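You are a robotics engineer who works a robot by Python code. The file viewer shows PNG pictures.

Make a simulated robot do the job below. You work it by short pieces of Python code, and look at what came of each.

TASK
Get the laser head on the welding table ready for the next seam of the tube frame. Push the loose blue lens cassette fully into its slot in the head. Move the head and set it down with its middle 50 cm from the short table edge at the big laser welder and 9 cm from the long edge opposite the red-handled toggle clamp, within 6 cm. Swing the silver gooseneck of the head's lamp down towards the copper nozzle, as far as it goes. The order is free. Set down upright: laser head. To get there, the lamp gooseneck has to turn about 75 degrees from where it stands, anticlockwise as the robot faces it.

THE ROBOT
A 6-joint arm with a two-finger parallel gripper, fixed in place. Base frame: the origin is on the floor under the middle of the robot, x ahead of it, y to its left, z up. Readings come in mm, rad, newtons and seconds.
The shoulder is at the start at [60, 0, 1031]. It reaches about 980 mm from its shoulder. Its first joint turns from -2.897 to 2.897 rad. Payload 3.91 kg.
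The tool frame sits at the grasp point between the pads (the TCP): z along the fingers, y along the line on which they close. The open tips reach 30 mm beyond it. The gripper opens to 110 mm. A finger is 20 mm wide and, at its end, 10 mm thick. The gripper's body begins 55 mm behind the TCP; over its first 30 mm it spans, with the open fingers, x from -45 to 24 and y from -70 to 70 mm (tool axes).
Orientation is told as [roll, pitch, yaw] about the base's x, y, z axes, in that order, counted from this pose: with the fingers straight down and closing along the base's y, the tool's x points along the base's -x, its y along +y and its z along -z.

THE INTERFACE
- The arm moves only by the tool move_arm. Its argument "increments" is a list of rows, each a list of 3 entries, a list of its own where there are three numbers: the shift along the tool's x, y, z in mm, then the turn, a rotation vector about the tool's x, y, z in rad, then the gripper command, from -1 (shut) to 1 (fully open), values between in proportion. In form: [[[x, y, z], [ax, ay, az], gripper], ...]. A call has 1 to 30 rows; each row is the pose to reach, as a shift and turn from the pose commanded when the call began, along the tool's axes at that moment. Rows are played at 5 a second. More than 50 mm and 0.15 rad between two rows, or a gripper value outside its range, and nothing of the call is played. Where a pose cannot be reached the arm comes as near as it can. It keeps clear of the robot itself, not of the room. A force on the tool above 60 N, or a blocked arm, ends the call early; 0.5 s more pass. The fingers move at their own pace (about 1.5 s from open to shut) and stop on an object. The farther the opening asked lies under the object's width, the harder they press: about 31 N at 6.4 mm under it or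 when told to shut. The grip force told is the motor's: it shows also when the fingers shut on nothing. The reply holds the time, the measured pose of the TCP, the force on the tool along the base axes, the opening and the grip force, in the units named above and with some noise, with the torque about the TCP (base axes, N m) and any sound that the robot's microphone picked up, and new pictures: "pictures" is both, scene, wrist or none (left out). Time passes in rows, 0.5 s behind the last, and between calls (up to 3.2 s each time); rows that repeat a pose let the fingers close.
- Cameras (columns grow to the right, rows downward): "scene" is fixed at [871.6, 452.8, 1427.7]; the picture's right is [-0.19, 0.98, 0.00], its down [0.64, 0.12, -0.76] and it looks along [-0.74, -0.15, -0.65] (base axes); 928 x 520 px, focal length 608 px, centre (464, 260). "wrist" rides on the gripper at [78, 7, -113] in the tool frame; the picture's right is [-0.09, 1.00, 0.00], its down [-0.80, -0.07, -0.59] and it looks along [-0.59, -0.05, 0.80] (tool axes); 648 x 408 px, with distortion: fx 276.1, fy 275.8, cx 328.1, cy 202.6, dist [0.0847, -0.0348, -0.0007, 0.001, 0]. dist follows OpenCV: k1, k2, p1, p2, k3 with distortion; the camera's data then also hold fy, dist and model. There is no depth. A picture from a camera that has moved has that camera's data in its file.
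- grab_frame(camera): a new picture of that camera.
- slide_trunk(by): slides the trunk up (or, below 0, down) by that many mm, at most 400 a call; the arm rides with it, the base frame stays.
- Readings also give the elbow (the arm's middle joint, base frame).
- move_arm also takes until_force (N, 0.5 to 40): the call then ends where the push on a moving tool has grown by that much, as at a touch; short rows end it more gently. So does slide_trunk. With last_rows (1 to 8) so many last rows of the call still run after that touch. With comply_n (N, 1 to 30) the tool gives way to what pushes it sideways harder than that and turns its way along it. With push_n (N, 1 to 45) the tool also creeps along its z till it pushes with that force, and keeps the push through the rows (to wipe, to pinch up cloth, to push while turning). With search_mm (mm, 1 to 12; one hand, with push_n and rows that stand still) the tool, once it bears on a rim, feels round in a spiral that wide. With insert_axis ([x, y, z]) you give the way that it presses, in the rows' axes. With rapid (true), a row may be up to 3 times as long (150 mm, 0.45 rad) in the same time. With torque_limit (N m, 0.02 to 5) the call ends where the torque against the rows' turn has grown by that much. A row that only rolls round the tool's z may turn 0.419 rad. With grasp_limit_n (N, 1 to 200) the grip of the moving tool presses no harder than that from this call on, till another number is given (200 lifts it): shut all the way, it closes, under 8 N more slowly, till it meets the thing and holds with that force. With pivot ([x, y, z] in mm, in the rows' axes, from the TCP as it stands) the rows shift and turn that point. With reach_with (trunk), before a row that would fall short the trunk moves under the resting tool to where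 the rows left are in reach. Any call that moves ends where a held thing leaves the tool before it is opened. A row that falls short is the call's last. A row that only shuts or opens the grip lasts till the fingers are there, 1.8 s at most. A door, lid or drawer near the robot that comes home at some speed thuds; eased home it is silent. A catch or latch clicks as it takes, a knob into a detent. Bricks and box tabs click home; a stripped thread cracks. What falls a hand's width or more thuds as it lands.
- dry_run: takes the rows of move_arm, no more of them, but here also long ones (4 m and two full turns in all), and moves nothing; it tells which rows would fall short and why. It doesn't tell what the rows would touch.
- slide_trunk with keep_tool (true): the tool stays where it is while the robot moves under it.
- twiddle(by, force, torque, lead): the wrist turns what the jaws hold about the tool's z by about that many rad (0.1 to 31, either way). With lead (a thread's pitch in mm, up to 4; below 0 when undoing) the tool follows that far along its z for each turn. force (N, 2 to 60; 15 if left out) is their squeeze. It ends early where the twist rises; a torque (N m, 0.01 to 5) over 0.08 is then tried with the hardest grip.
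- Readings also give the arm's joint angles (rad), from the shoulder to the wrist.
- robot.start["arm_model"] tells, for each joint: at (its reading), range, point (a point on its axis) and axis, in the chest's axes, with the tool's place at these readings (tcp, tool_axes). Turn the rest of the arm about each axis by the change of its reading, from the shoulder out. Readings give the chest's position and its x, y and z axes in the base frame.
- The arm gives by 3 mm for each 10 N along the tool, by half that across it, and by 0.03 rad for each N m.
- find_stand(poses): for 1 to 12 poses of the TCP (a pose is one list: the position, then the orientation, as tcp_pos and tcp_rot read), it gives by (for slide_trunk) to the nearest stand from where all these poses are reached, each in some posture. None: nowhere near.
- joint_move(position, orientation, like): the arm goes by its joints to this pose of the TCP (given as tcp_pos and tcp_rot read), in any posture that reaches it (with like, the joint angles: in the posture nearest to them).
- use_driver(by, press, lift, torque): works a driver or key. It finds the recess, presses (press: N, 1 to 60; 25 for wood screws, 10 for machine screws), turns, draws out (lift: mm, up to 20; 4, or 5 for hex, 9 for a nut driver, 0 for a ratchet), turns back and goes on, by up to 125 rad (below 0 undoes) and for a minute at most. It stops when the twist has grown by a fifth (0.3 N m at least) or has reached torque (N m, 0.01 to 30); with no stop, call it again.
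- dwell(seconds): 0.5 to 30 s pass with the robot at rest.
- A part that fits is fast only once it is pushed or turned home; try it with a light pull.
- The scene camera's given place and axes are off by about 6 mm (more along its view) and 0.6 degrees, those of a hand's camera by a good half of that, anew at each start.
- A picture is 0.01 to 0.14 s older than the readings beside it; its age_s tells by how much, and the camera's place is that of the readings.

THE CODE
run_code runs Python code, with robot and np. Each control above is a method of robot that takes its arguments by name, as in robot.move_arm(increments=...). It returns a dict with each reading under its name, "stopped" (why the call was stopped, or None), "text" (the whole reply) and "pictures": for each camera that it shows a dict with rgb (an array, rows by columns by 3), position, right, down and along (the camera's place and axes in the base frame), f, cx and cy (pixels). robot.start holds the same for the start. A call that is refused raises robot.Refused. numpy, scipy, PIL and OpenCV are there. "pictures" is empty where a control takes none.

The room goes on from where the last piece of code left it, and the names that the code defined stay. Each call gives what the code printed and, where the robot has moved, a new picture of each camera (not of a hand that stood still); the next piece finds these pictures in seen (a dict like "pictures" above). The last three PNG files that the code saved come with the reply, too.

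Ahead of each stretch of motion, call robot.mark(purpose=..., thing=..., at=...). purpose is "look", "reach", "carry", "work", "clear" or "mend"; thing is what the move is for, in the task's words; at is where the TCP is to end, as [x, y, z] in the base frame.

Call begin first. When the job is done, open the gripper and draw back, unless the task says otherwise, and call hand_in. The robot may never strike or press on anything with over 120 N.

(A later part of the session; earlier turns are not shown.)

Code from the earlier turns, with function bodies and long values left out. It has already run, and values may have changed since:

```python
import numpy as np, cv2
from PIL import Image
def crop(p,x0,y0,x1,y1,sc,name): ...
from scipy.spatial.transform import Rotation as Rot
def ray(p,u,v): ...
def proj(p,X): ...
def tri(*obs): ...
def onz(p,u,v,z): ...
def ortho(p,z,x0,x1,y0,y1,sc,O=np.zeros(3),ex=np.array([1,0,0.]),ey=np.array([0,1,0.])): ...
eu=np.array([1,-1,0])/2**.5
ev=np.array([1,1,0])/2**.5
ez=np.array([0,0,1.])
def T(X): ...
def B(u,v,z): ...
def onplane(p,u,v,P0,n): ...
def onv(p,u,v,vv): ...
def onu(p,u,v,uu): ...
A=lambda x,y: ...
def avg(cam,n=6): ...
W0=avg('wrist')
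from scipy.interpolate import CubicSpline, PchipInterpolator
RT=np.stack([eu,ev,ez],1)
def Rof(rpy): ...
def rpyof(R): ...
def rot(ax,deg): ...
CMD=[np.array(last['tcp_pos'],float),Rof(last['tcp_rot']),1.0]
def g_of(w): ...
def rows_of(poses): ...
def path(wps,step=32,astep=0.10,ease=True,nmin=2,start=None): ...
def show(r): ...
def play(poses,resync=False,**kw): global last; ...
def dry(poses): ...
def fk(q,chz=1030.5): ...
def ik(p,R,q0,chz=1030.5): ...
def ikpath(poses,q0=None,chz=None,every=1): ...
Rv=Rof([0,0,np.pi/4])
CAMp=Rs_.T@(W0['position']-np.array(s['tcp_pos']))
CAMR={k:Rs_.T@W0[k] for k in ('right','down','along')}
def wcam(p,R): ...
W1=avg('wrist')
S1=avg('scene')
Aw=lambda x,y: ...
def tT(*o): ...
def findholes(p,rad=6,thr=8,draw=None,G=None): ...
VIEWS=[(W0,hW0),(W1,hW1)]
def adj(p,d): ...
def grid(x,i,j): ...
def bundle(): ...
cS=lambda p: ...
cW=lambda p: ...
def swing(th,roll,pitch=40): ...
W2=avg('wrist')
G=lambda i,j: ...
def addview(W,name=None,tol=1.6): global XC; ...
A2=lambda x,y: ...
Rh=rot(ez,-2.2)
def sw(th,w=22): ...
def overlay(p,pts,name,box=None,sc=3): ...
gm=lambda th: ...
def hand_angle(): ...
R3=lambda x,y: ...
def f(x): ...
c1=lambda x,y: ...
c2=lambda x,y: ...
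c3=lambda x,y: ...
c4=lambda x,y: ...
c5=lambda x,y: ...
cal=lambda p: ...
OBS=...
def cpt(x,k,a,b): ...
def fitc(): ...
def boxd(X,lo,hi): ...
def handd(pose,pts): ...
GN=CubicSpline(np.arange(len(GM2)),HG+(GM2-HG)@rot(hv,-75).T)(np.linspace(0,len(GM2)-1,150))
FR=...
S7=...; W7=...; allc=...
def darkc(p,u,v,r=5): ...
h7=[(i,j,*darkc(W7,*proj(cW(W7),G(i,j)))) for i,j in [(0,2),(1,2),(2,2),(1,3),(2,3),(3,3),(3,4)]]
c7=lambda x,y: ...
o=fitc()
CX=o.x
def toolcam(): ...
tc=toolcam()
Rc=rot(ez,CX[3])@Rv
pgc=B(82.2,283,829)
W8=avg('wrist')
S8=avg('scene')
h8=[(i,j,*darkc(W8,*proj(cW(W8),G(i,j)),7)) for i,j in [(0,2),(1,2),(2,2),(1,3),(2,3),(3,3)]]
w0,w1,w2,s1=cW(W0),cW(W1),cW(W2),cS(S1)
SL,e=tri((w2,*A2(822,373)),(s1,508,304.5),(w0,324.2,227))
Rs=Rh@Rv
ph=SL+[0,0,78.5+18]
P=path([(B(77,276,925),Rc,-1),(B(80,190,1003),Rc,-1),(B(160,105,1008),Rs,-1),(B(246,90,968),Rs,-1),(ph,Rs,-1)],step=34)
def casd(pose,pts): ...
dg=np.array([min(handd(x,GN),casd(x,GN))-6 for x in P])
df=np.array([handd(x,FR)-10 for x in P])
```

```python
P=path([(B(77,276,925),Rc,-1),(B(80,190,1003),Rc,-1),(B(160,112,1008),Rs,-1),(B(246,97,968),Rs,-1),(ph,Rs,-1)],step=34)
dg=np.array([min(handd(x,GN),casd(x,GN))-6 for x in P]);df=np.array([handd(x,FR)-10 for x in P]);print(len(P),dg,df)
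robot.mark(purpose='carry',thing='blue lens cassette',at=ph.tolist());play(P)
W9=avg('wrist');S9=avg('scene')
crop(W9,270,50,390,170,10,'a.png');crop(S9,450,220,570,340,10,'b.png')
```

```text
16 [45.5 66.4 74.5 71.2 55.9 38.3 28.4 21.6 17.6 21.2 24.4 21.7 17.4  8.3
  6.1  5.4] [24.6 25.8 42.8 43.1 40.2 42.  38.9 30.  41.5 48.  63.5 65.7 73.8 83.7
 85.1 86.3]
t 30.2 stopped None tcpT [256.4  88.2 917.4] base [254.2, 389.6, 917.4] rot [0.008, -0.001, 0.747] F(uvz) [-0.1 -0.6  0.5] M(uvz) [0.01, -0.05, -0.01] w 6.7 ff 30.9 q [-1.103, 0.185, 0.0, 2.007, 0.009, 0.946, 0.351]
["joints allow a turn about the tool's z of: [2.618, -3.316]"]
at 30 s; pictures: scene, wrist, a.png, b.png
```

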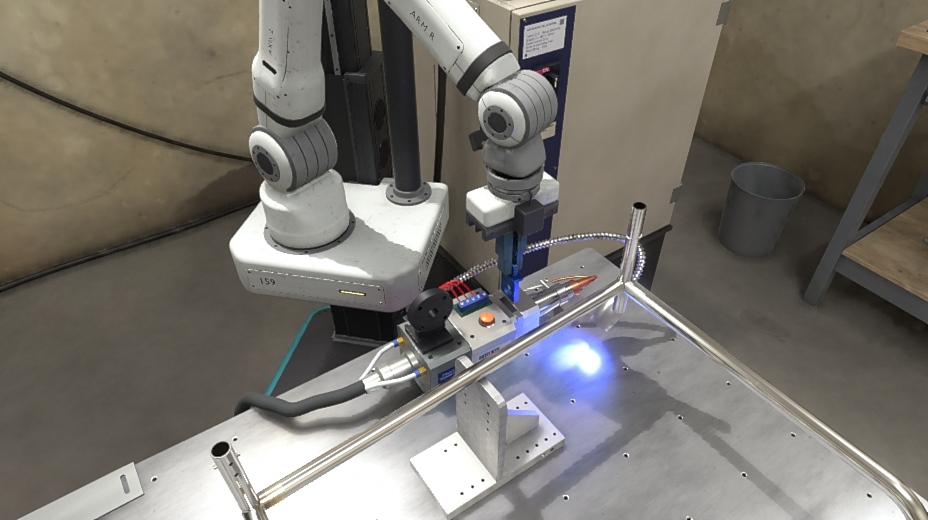

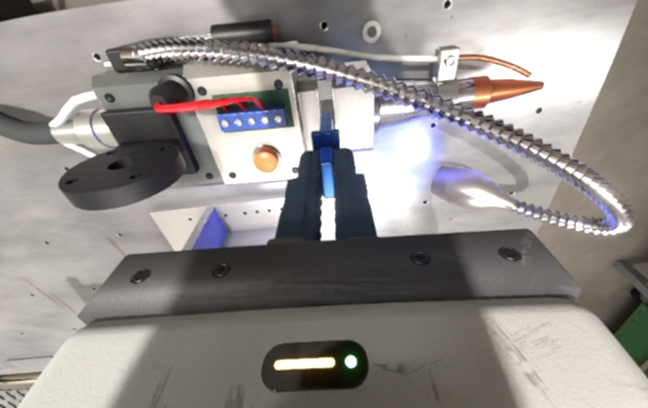

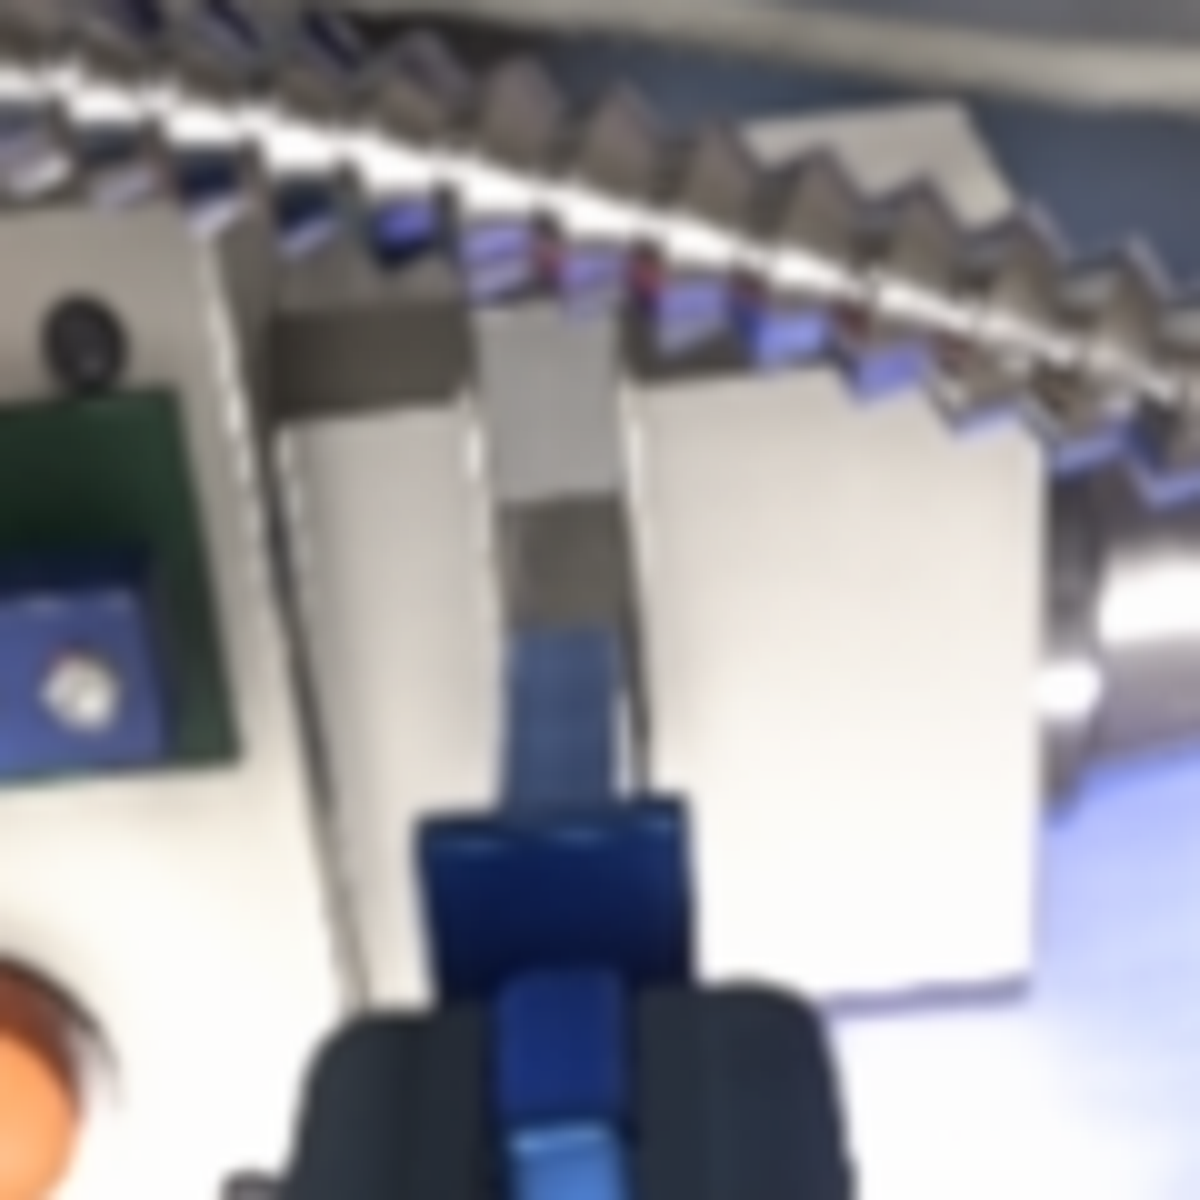

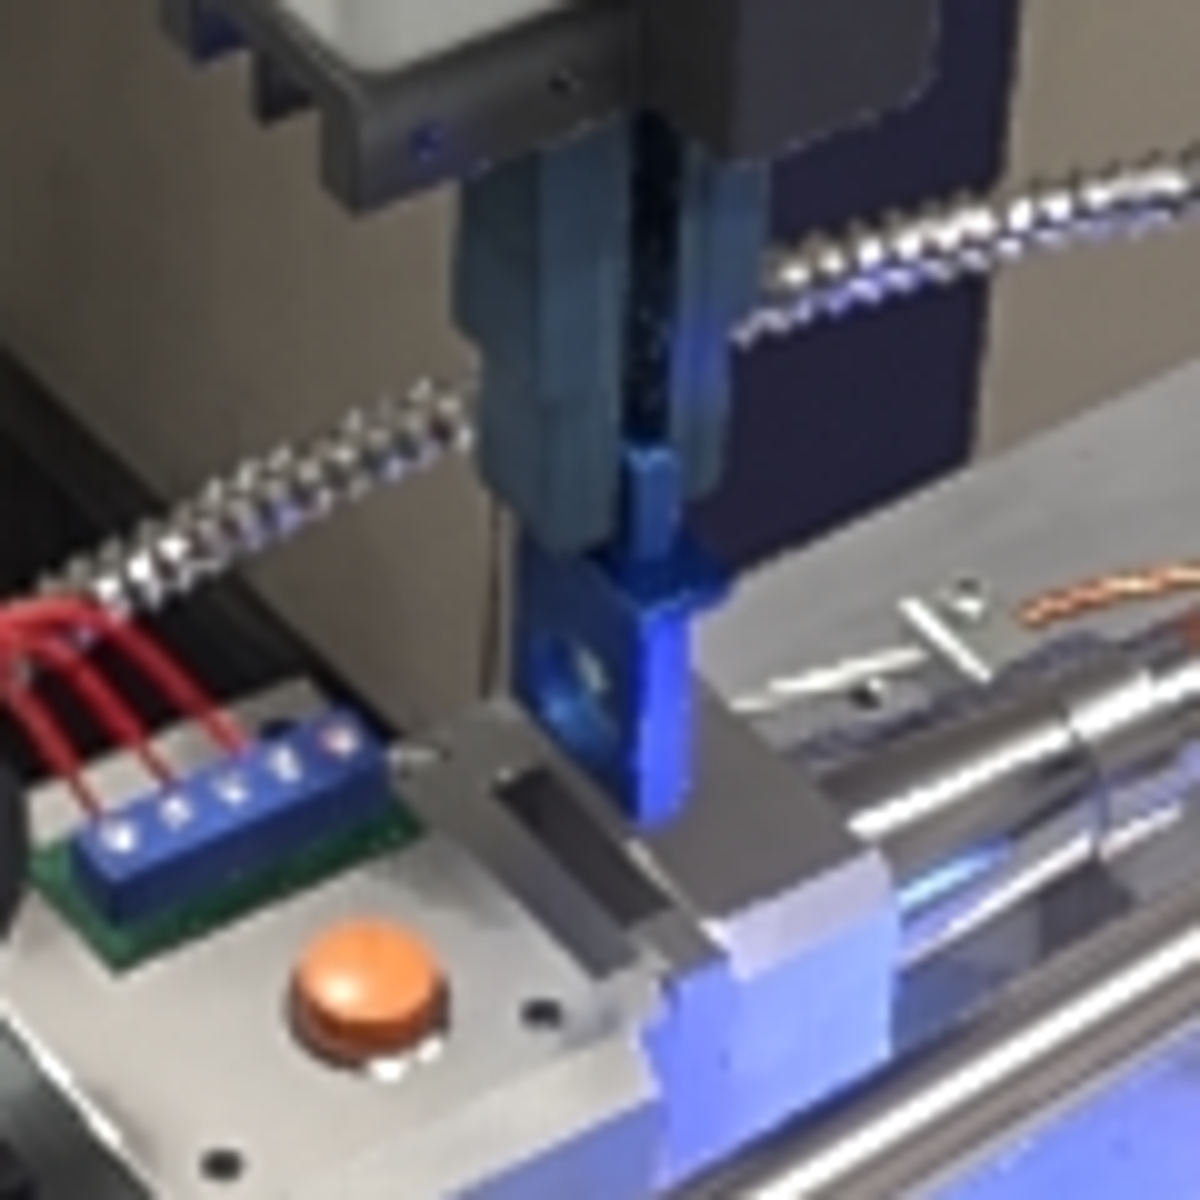

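```python
h9=[(i,j,*darkc(W9,*proj(cW(W9),G(i,j)),5)) for i,j in [(1,0),(2,0),(4,0),(1,1),(5,1)]]
print([np.round(np.array(x[2:])-proj(cW(W9),G(*x[:2])),1) for x in h9])
w9,s9=cW(W9),cS(S9)
a9=lambda x,y:(w9,270+x/10,50+y/10);b9=lambda x,y:(s9,450+x/10,220+y/10)
print('slot c1',tT(a9(497,503),b9(497,792)),'c2',tT(a9(622,493),b9(542,767)))
print('cas c1',tT(a9(510,632),b9(513,693)))
for z in (820,822):
    print('slot w',[T(onz(*a9(*q),z)) for q in [(497,503),(622,493),(652,790),(280,425),(830,368),(830,1000),(1030,975)]])
    print('slot s',[T(onz(*b9(*q),z)) for q in [(497,792),(542,767),(668,905),(622,930)]])
for z in (838,840):
    print('cas w',[T(onz(*a9(*q),z)) for q in [(510,632),(618,624)]])
    print('cas s',[T(onz(*b9(*q),z)) for q in [(513,693),(688,815),(640,834)]])
sc4=[T(onz(w9,*darkc(W9,*q,6),831.5)) for q in [(278.5,84.5),(203.5,91),(227,175),(110,98)]];print(sc4)
print(T(onz(w9,543,85.5,790.5)))
print(np.degrees(np.arctan2(*(sc4[3]-sc4[0])[[1,0]])),np.degrees(np.arctan2(*(sc4[2]-sc4[1])[[0,1]])))
Image.fromarray(W9['rgb'][:260]).resize((1944,780),Image.BICUBIC).save('a.png')
```

```text
Traceback (most recent call last):
  File "code27", line 2, in <module>
    h9=[(i,j,*darkc(W9,*proj(cW(W9),G(i,j)),5)) for i,j in [(1,0),(2,0),(4,0),(1,1),(5,1)]]
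              ~~~~~^^^^^^^^^^^^^^^^^^^^^^^^^^^
  File "code23", line 4, in darkc
    ww=np.clip((w.min()+np.median(w))/2-w,0,None);yy,xx=np.mgrid[v-r:v+r+1,u-r:u+r+1];return (ww*xx).sum()/ww.sum()+.5,(ww*yy).sum()/ww.sum()+.5
                ~~~~~^^
ValueError: zero-size array to reduction operation minimum which has no identity
at 30 s; pictures: none, as the robot has not moved
```

```python
w9,s9=cW(W9),cS(S9)
a9=lambda x,y:(w9,270+x/10,50+y/10);b9=lambda x,y:(s9,450+x/10,220+y/10)
print('slot c1',tT(a9(497,503),b9(497,792)),'c2',tT(a9(622,493),b9(542,767)))
print('cas c1',tT(a9(510,632),b9(513,693)))
for z in (820,822):
    print('slot w',[T(onz(*a9(*q),z)) for q in [(497,503),(622,493),(652,790),(280,425),(830,368),(830,1000),(1030,975)]])
    print('slot s',[T(onz(*b9(*q),z)) for q in [(497,792),(542,767),(668,905),(622,930)]])
for z in (838,840):
    print('cas w',[T(onz(*a9(*q),z)) for q in [(510,632),(618,624)]])
    print('cas s',[T(onz(*b9(*q),z)) for q in [(513,693),(688,815),(640,834)]])
sc4=[T(onz(w9,*darkc(W9,*q,6),831.5)) for q in [(278.5,84.5),(203.5,91),(227,175),(110,98)]];print(sc4)
print(T(onz(w9,543,85.5,790.5)))
print(np.degrees(np.arctan2(*(sc4[3]-sc4[0])[[1,0]])),np.degrees(np.arctan2(*(sc4[2]-sc4[1])[[0,1]])))
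Image.fromarray(W9['rgb'][:260]).resize((1944,780),Image.BICUBIC).save('a.png')
```

```text
slot c1 (array([260.1,  72.9, 820.7]), [[1.1, 0.6], [-0.6, 0.1]]) c2 (array([251.3,  73. , 821.1]), [[0.4, 0.2], [-0.2, 0.0]])
cas c1 (array([259.4,  75.2, 841.8]), [[0.9, 0.4], [-0.5, 0.1]])
slot w [array([260.9,  72.6, 820. ]), array([251.6,  73.1, 820. ]), array([251.9,  95.8, 820. ]), array([275.7,  65.2, 820. ]), array([235.8,  66.6, 820. ]), array([239.3, 115.7, 820. ]), array([222.8, 115.7, 820. ])]
slot s [array([258.8,  72.7, 820. ]), array([250.3,  72.2, 820. ]), array([252.4, 105. , 820. ]), array([260.9, 105.3, 820. ])]
slot w [array([260.8,  72. , 822. ]), array([251.6,  72.5, 822. ]), array([251.9,  95. , 822. ]), array([275.5,  64.7, 822. ]), array([235.9,  66. , 822. ]), array([239.4, 114.7, 822. ]), array([223. , 114.7, 822. ])]
slot s [array([260.1,  74.4, 822. ]), array([251.6,  73.9, 822. ]), array([253.8, 106.5, 822. ]), array([262.2, 106.8, 822. ])]
cas w [array([260.2,  76. , 838. ]), array([252.7,  76.5, 838. ])]
cas s [array([256.3,  72.3, 838. ]), array([251. , 106.2, 838. ]), array([258.9, 105.4, 838. ])]
cas w [array([260.1,  75.4, 840. ]), array([252.7,  75.8, 840. ])]
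cas s [array([257.7,  74. , 840. ]), array([252.3, 107.8, 840. ]), array([260.2, 107. , 840. ])]
[array([286.5,  56.5, 831.5]), array([338.4,  53.8, 831.5]), array([341.2, 119.9, 831.5]), array([400.4,  51.2, 831.5])]
[ 83.3  95.7 790.5]
-2.65746225117055 2.3986519350734077
at 30 s; pictures: a.png
```

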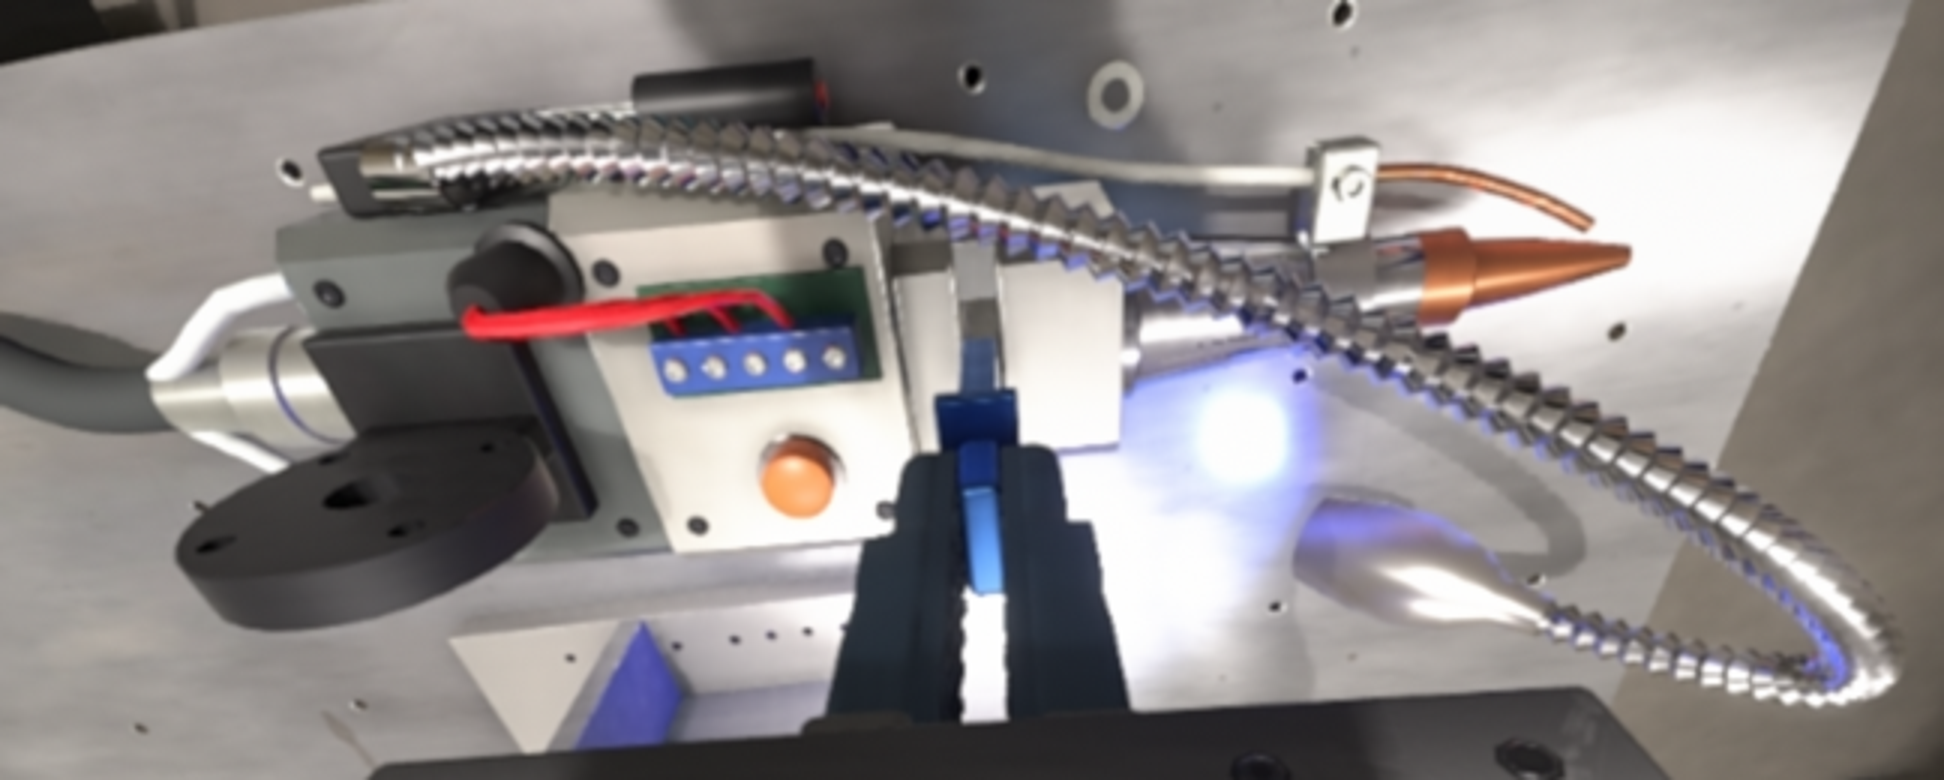

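```python
def meas(n=8):
    rs=[robot.grab_frame(camera='wrist') for i in range(n)]
    if 'tcp_pos' in rs[0]: return np.mean([r['tcp_pos'] for r in rs],0),Rof(np.mean([r['tcp_rot'] for r in rs],0))
    ps=[r['pictures']['wrist'] for r in rs]
    M=np.mean([np.stack([p['right'],p['down'],p['along']],1) for p in ps],0);R=Rot.from_matrix(M@np.stack([CAMR[k] for k in ('right','down','along')],1).T).as_matrix()
    return np.mean([p['position'] for p in ps],0)-R@CAMp,R
pm,Rm=meas();print(T(pm),np.round(rpyof(Rm),4).tolist(),T(CMD[0]))
cb=Rm.T@(B(256.3,91.8,841.5)-pm);print('cassette bottom in tool',cb)
SL=B(256.2,89.6,821);Rh=rot(ez,-2.45);hu,hv=Rh@eu,Rh@ev;Rs=Rh@Rv
err=(pm+Rm@cb)-(CMD[0]+CMD[1]@cb);print('tracking error at the tip',RT.T@err)
at=lambda h,e=err:(SL+[0,0,h]-Rs@cb-e,Rs,-1)
robot.mark(purpose='work',thing='blue lens cassette',at=at(-41)[0].tolist())
r=play([at(16),at(11),at(7),at(4),at(3)])
pm,Rm=meas();print('tip - slot',RT.T@(pm+Rm@cb-SL))
W10=avg('wrist');S10=avg('scene')
crop(W10,290,80,360,150,14,'a.png');crop(S10,475,260,545,330,14,'b.png')
```

```text
[257.9  88.  917.6] [0.0091, -0.0004, 0.7456] [256.   89.  918.2]
cassette bottom in tool [-3.7  1.1 76.1]
tracking error at the tip [ 1.2 -1.  -0.6]
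t 31.5 stopped None tcpT [257.9  87.  900.6] base [254.4, 387.7, 900.6] rot [0.008, -0.001, 0.747] F(uvz) [ 0.1  0.3 -1.1] M(uvz) [-0.02, -0.02, 0.05] w 6.7 ff 30.9 q [-1.105, 0.206, 0.0, 2.033, 0.009, 0.899, 0.353]
["joints allow a turn about the tool's z of: [2.618, -3.316]"]
tip - slot [-0.3  0.2  3.5]
at 32 s; pictures: scene, wrist, a.png, b.png
```

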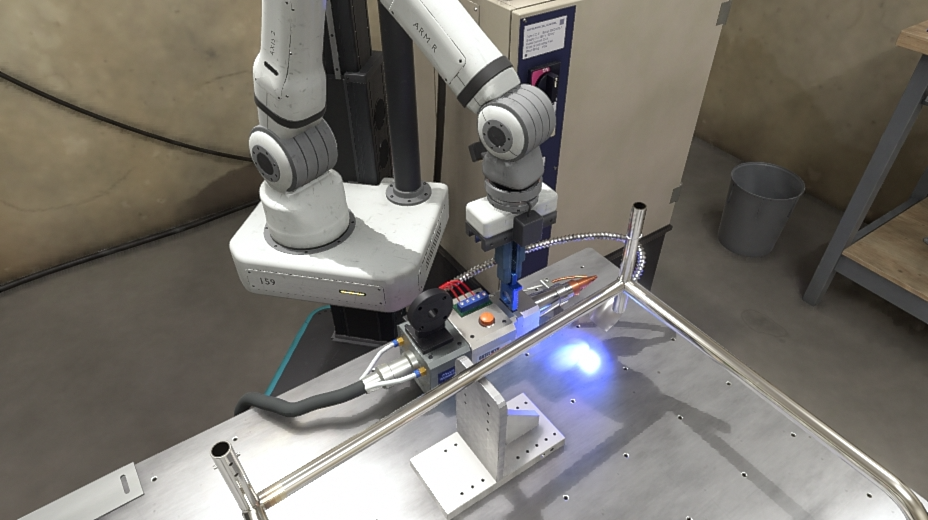

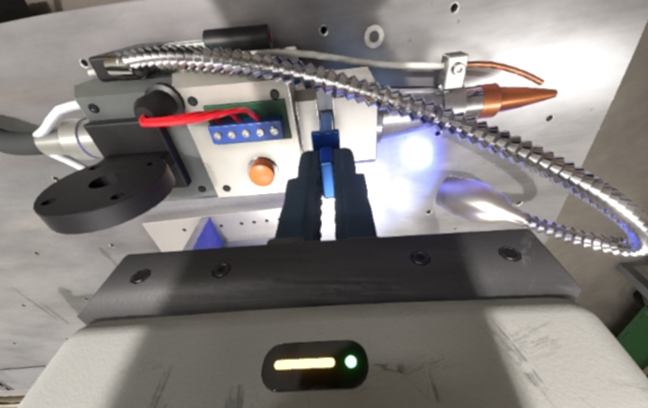

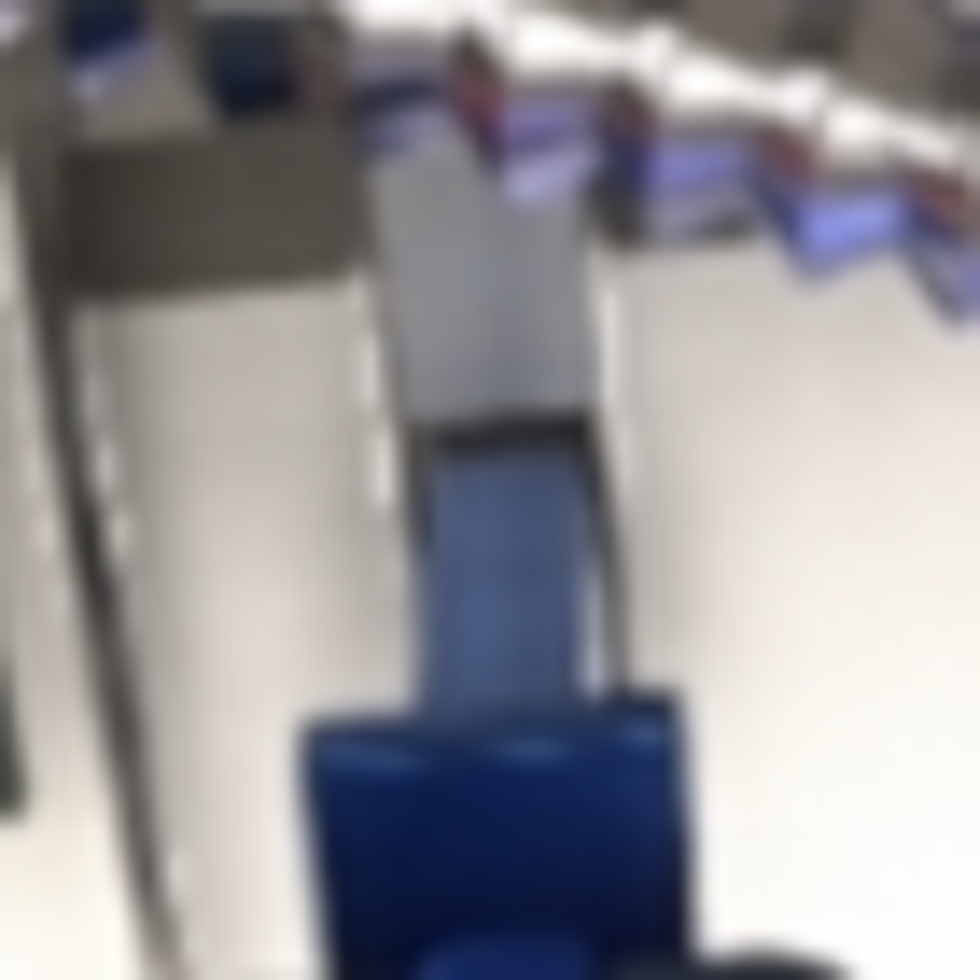

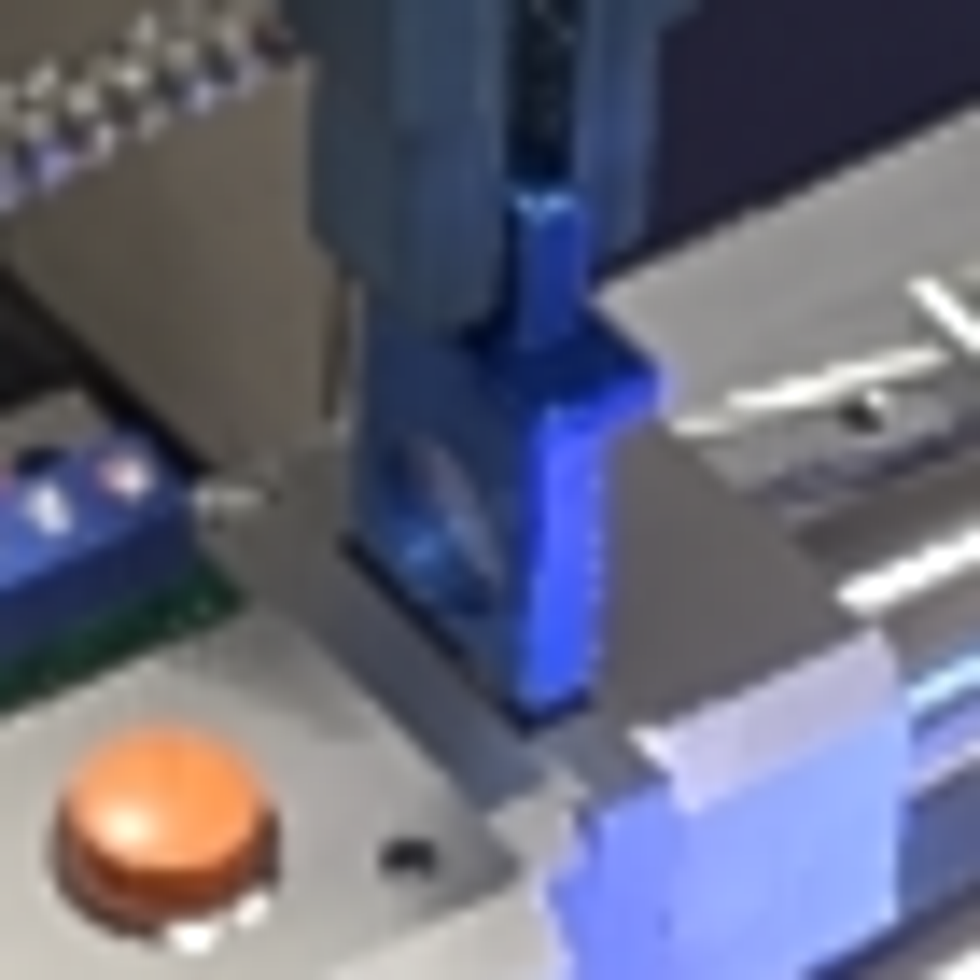

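```python
P=[at(h) for h in [2,1,0,-1,-2,-4,-7,-11,-15,-19,-23,-27,-30,-33,-35,-37,-38.5,-40,-41,-42,-43,-44]]
r=play(P,until_force=6)
pm,Rm=meas();print('tip - slot',RT.T@(pm+Rm@cb-SL))
W11=avg('wrist');S11=avg('scene')
crop(W11,270,80,390,200,9,'a.png');crop(S11,475,260,545,330,14,'b.png')
```

```text
t 36.0 stopped stopped in row 20: the force on the tool changed by as much as was asked; the commanded pose now lies on the row's line, as far along as the tool got tcpT [256.5  86.5 858.4] base [253.0, 388.3, 858.4] rot [0.006, -0.001, 0.747] F(uvz) [-1.1  1.2 -2.7] M(uvz) [-0.03, -0.07, 0.0] w 6.7 ff 30.7 q [-1.107, 0.269, 0.0, 2.08, 0.009, 0.789, 0.354]
["joints allow a turn about the tool's z of: [2.618, -3.316]", 'heard: snap', "stopped in row 20: the force on the tool changed by as much as was asked; the commanded pose now lies on the row's line, as far along as the tool got"]
tip - slot [ -1.6   0.7 -37.7]
at 36 s; pictures: scene, wrist, a.png, b.png
```

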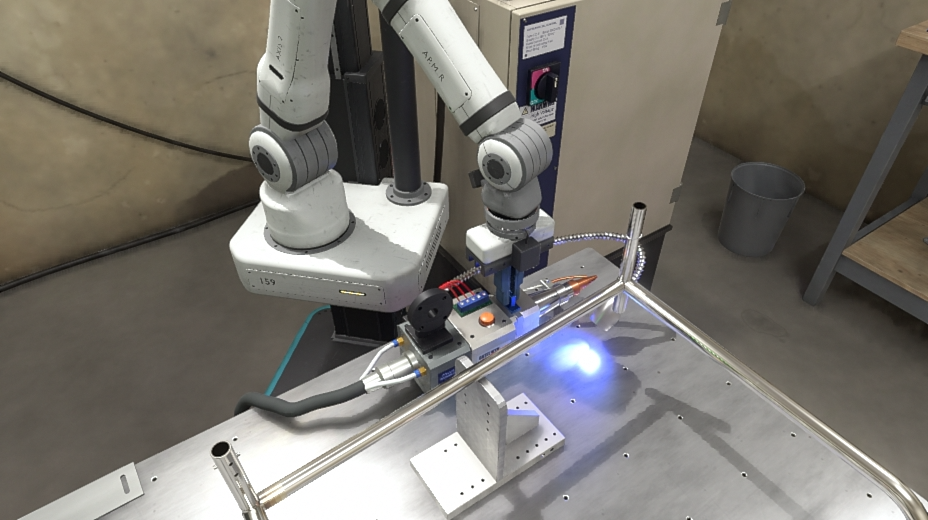

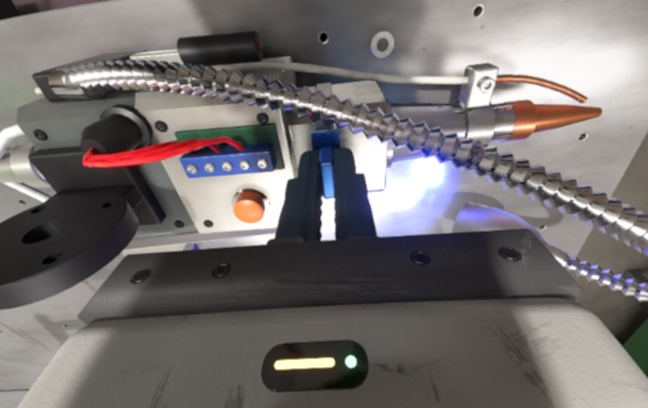

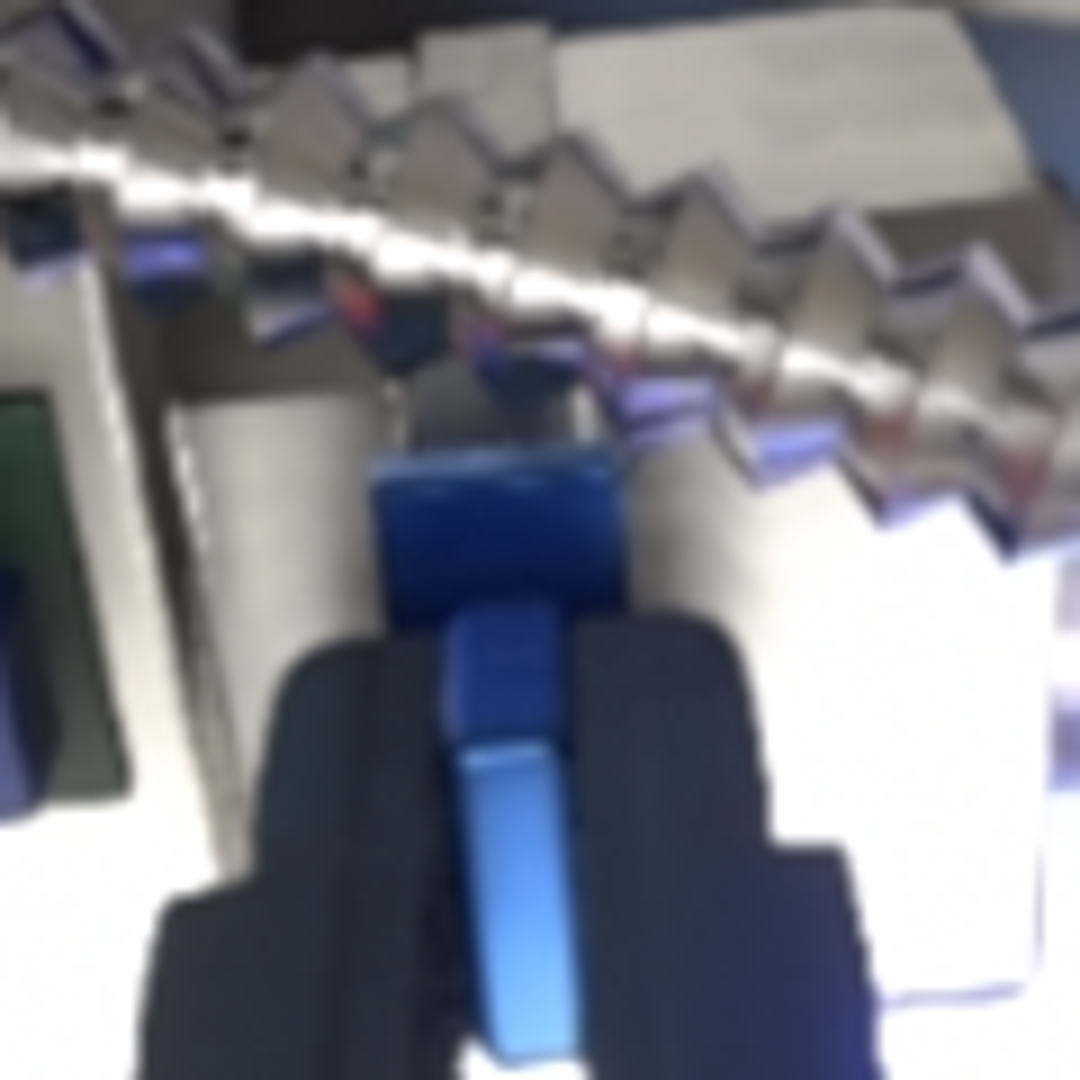

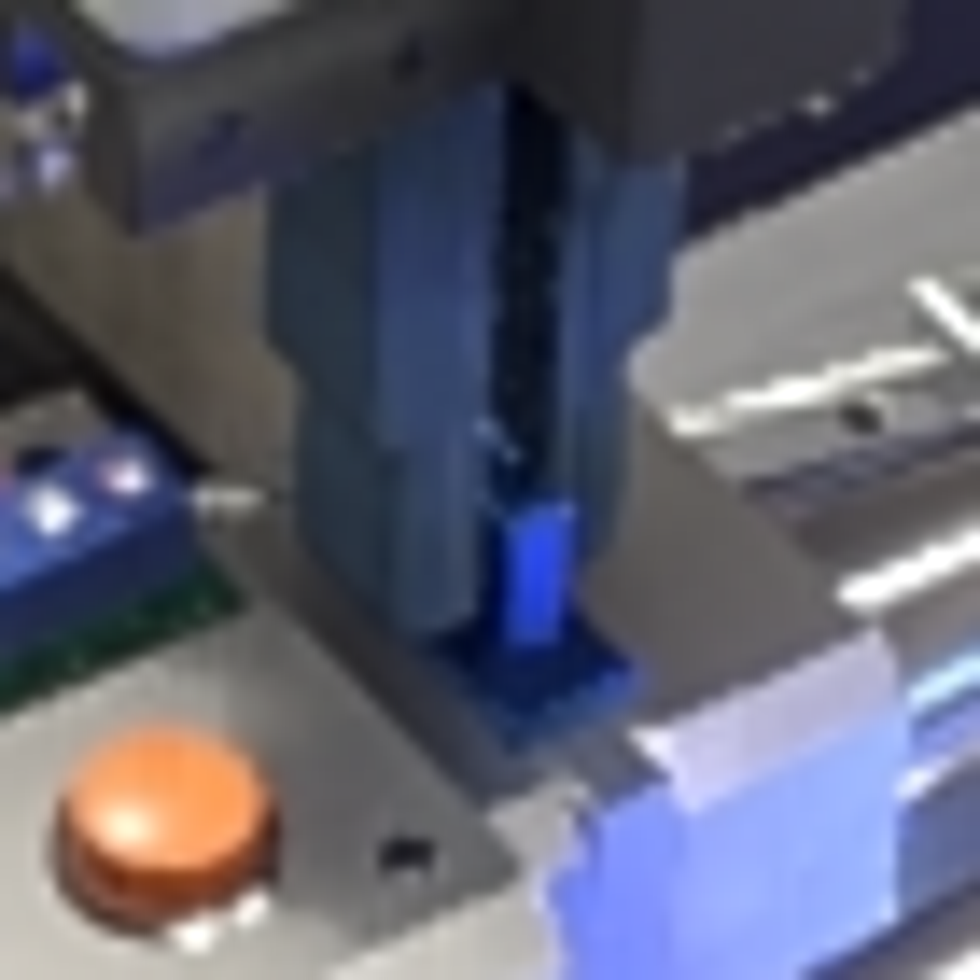

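```python
p,R,_=CMD
r=play([(p+[0,0,-d],R,-1) for d in (1,2,3,4,5)],until_force=12)
pm,Rm=meas();print('tip - slot',RT.T@(pm+Rm@cb-SL))
p,R,_=CMD
r=play([(p+[0,0,d],R,-1) for d in (.5,1,1.5)],until_force=4)
pm,Rm=meas();print('tip - slot',RT.T@(pm+Rm@cb-SL))
W12=avg('wrist');S12=avg('scene')
crop(S12,475,260,545,330,14,'b.png')
```

```text
t 37.1 stopped None tcpT [256.3  86.5 858.4] base [252.9, 388.5, 858.4] rot [0.003, -0.004, 0.747] F(uvz) [ 3.   1.5 10.3] M(uvz) [-0.14, -0.13, 0.02] w 6.7 ff 31.2 q [-1.108, 0.271, 0.0, 2.079, 0.005, 0.789, 0.358]
["joints allow a turn about the tool's z of: [2.618, -3.316]"]
tip - slot [ -0.7   0.  -37.8]
t 37.9 stopped None tcpT [256.3  86.5 858.4] base [252.9, 388.5, 858.4] rot [0.003, -0.004, 0.747] F(uvz) [2.1 1.6 7. ] M(uvz) [-0.05, -0.16, 0.01] w 6.7 ff 31.4 q [-1.108, 0.269, 0.0, 2.08, 0.005, 0.789, 0.358]
["joints allow a turn about the tool's z of: [2.618, -3.316]"]
tip - slot [ -0.7   0.1 -37.8]
at 38 s; pictures: scene, wrist, b.png
```

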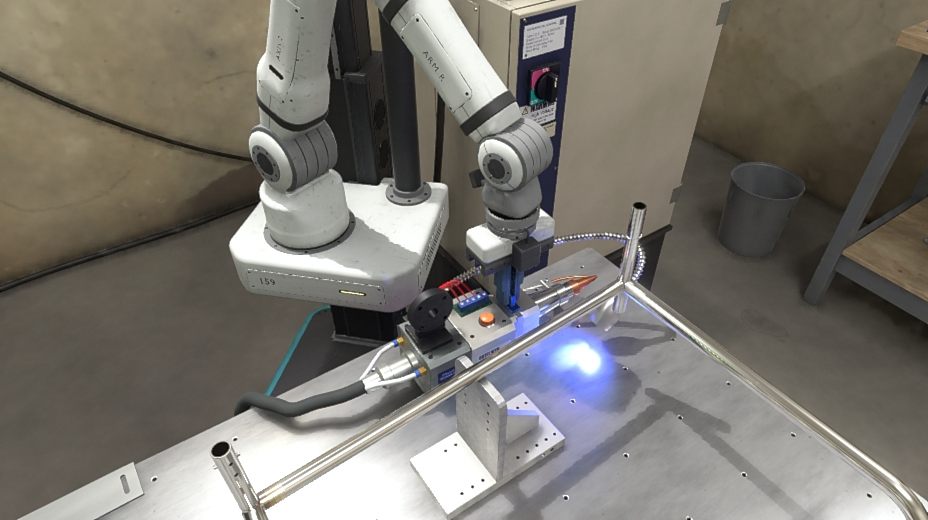

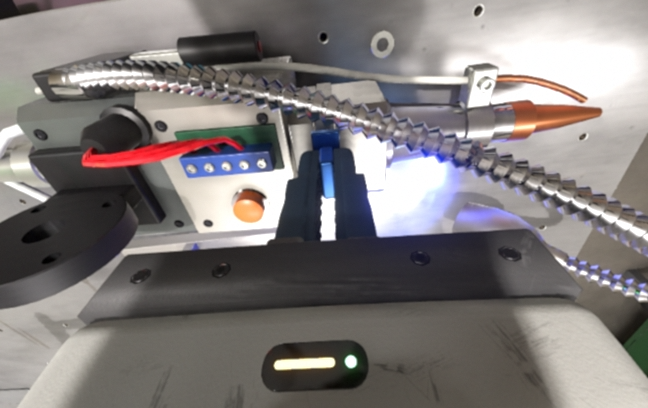

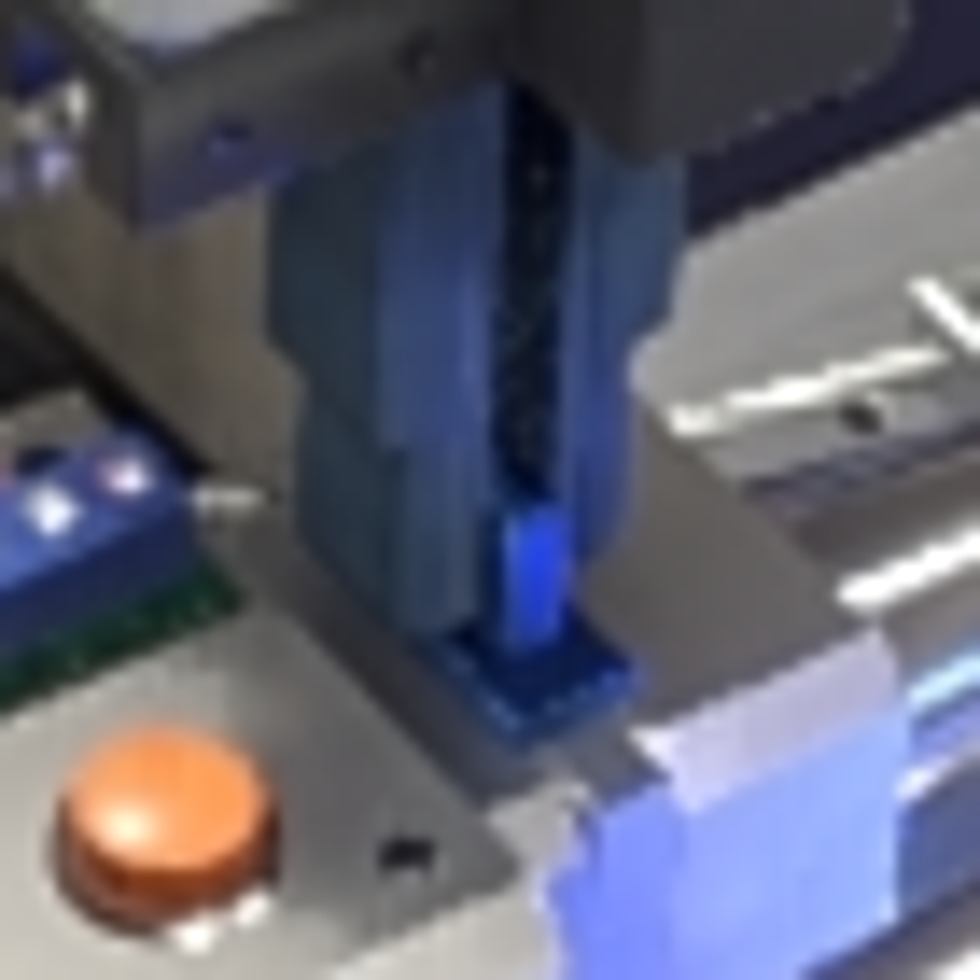

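```python
p,R,_=CMD
r=play([(p+[0,0,d],R,-1) for d in (1.5,3,4)])
pm,Rm=meas();print('tip - slot',RT.T@(pm+Rm@cb-SL))
w2,w9,w10,s1=cW(W2),cW(W9),cW(W10),cS(S1)
print('near centre',tT((w9,358/3,493/3),(w2,*A2(1367,160))))
print('near hole up front',tT((w9,403/3,528/3),(w2,*A2(1290,97))))
print('near hole low front',tT((w9,487/3,447/3),(w2,*A2(1295,228))))
for vv in (76,78,80):
    print(vv,[T(onplane(w9,x/3,y/3,B(380,vv,0),hv)) for x,y in [(208,545),(403,528),(328,459),(487,447),(358,493)]],[T(onplane(w2,*A2(x,y),B(380,vv,0),hv)) for x,y in [(1227,150),(1517,150)]])
for vv in (88,90,92):
    print(vv,[T(onplane(s1,380+x/11,260+y/11,B(380,vv,0),hv)) for x,y in [(438,533),(706,417),(714,632),(453,748),(582,583),(803,470),(480,793),(660,362)]])
print('lamp end',tT((w9,1305/3,535/3),(cS(S7),*A(1035,780))))
print('lamp',[T(onz(w9,x/3,y/3,z)) for x,y,z in [(1400,612,805),(1545,615,830),(1800,692,875),(1870,640,890)]])
cur=CubicSpline(np.arange(7),[A(*q) for q in [(920,432),(1020,420),(1110,427),(1170,445),(1203,485),(1205,540),(1182,600)]])(np.linspace(0,6,300))
for q in [(1500,400),(1700,510),(1820,595),(1868,655),(1820,692),(1720,675),(1620,645)]:
    res=[tri((w9,q[0]/3,q[1]/3),(s1,*g)) for g in cur];e=[np.abs(x[1]).sum() for x in res];i=np.argmin(e);print(T(res[i][0]),res[i][1],i)
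print('bracket',[T(onz(s1,u/2,v/2,760)) for u,v in [(820,922),(1047,786),(1130,875),(897,1031),(912,865),(995,960)]])
print('hose',[onv(s1,u/2,v/2,vv) for u,v,vv in [(725,778,80),(650,803,75),(580,820,65),(500,800,10)]])
```

```text
t 38.7 stopped None tcpT [256.3  86.5 858.4] base [252.9, 388.5, 858.4] rot [0.003, -0.004, 0.747] F(uvz) [ 0.8  2.6 -3.1] M(uvz) [-0.04, -0.1, -0.01] w 6.7 ff 30.5 q [-1.108, 0.267, 0.0, 2.08, 0.005, 0.789, 0.358]
["joints allow a turn about the tool's z of: [2.618, -3.316]"]
tip - slot [ -0.7   0.1 -37.8]
near centre (array([379.6,  77.1, 880.2]), [[1.3, -1.5], [-0.5, 1.0]])
near hole up front (array([363.1,  78.5, 896. ]), [[0.3, -0.4], [-0.1, 0.2]])
near hole low front (array([364. ,  78.6, 861.4]), [[0.5, -0.6], [-0.2, 0.4]])
76 [array([393.7,  75.4, 900.9]), array([360.2,  76.8, 899.8]), array([393.6,  75.4, 867.3]), array([360.9,  76.8, 866.8]), array([377.2,  76.1, 884.4])] [array([349.3,  77.3, 884.5]), array([410.5,  74.7, 880.6])]
78 [array([397.9,  77.2, 897.2]), array([363.3,  78.7, 896. ]), array([397.8,  77.2, 862.6]), array([364.1,  78.7, 862.1]), array([380.9,  78. , 880.2])] [array([349.5,  79.3, 882.8]), array([411.2,  76.7, 878.8])]
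80 [array([402. ,  79.1, 893.5]), array([366.5,  80.6, 892.3]), array([401.9,  79.1, 857.9]), array([367.3,  80.5, 857.4]), array([384.6,  79.8, 876. ])] [array([349.7,  81.3, 881.1]), array([411.9,  78.6, 877.1])]
88 [array([397.9,  87.2, 891.2]), array([362.3,  88.8, 891.5]), array([362.3,  88.8, 855.7]), array([398. ,  87.2, 855.4]), array([379.7,  88. , 873.3]), array([349.4,  89.3, 876.2]), array([394.9,  87.4, 845.9]), array([368.1,  88.5, 903.3])]
90 [array([398.9,  89.2, 893.4]), array([363.5,  90.7, 893.7]), array([363.5,  90.7, 858. ]), array([399. ,  89.2, 857.8]), array([380.8,  90. , 875.6]), array([350.7,  91.3, 878.5]), array([395.9,  89.3, 848.3]), array([369.2,  90.5, 905.4])]
92 [array([399.9,  91.1, 895.6]), array([364.7,  92.7, 895.9]), array([364.7,  92.7, 860.3]), array([400.1,  91.1, 860.1]), array([381.9,  91.9, 877.9]), array([351.9,  93.2, 880.7]), array([397. ,  91.3, 850.6]), array([370.4,  92.4, 907.6])]
lamp end (array([156.4, 173.6, 791.3]), [[2.2, 0.8], [-1.3, 0.8]])
lamp [array([129.7, 198.6, 805. ]), array([101.2, 184.7, 830. ]), array([ 68.4, 178.7, 875. ]), array([ 77.8, 148.9, 890. ])]
[155.4  87.1 889.5] [[17.8, 4.8], [-4.8, 3.8]] 0
[ 66.9 156.  825.9] [[0.1, 0.0], [-0.0, 0.0]] 292
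[107.7 123.6 903.1] [[-0.1, -0.0], [0.0, -0.0]] 79
[ 78.2 151.7 891.6] [[-0.0, -0.0], [0.0, -0.0]] 171
[106.5 140.6 911.1] [[0.0, 0.0], [-0.0, 0.0]] 104
[ 86.9 172.7 872.7] [[-0.1, -0.0], [0.0, -0.0]] 250
[152.3 116.8 918.6] [[0.0, 0.0], [-0.0, 0.0]] 27
bracket [array([482.6, 192.2, 760. ]), array([302.7, 189.8, 760. ]), array([302.3, 274.3, 760. ]), array([481. , 277.3, 760. ]), array([413.1, 190.1, 760. ]), array([408.3, 273.3, 760. ])]
hose [array([488. ,  80. , 786.1]), array([538.3,  75. , 791.7]), array([580.9,  65. , 795.4]), array([616.8,  10. , 782. ])]
at 39 s; pictures: scene, wrist
```

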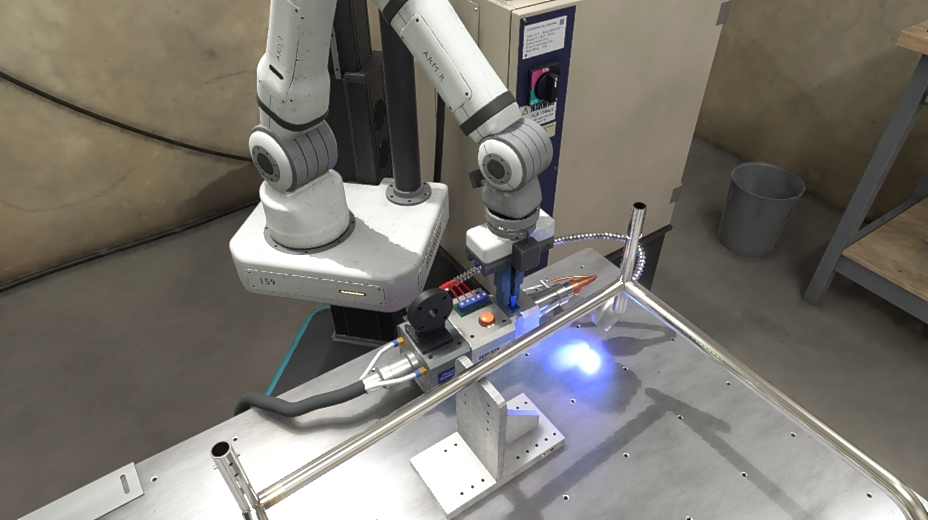

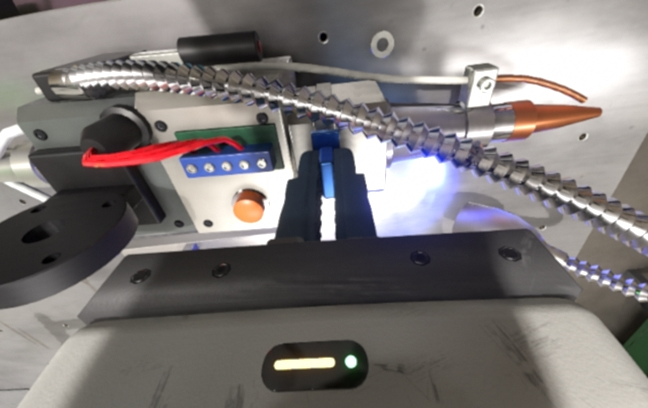

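```python
p,R,_=CMD
robot.mark(purpose='clear',thing='blue lens cassette',at=(p+[0,0,28]).tolist())
r=play([(p,R,g_of(13)),(p+[0,0,4],R,g_of(13)),(p+[0,0,13],R,g_of(13)),(p+[0,0,28],R,g_of(20))])
DC=B(381,84.5,878)
P=path([(B(275,87,945),Rs,g_of(70)),(B(330,86,966),Rs,g_of(84)),(B(378,84.5,952),Rs,g_of(84)),(DC+[0,0,52],Rs,g_of(84))],step=28)
ang=np.linspace(0,2*np.pi,60);DISC=np.array([DC+31.5*(np.cos(a)*hu+np.sin(a)*ez) for a in ang])
print(np.array([handd(x,DISC) for x in P]))
robot.mark(purpose='reach',thing='laser head',at=DC.tolist())
r=play(P)
W13=avg('wrist');S13=avg('scene')
overlay(cW(W13),DISC[::3]-6.3*hv,'a.png',(0,0,648,260),3);crop(S13,200,180,620,480,4,'b.png')
```

```text
t 41.0 stopped None tcpT [256.5  85.9 887.5] base [252.6, 387.9, 887.5] rot [0.003, -0.004, 0.747] F(uvz) [-0.8  0.8 -0.1] M(uvz) [-0.01, 0.01, 0.01] w 19.9 ff 0.1 q [-1.107, 0.223, 0.0, 2.051, 0.007, 0.866, 0.356]
["joints allow a turn about the tool's z of: [2.618, -3.316]"]
[63.8 52.8 38.4 29.4 25.9 25.4 28.  21.4 15.9]
t 43.3 stopped None tcpT [382.5  82.7 930.5] base [339.5, 296.5, 930.5] rot [-0.001, 0.003, 0.74] F(uvz) [-0.5  0.1  0.2] M(uvz) [0.04, -0.02, 0.01] w 84.9 ff 0.0 q [-0.817, 0.112, 0.0, 2.061, 0.0, 0.974, 0.077]
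["joints allow a turn about the tool's z of: [2.793, -2.967]"]
at 43 s; pictures: scene, wrist, a.png, b.png
```

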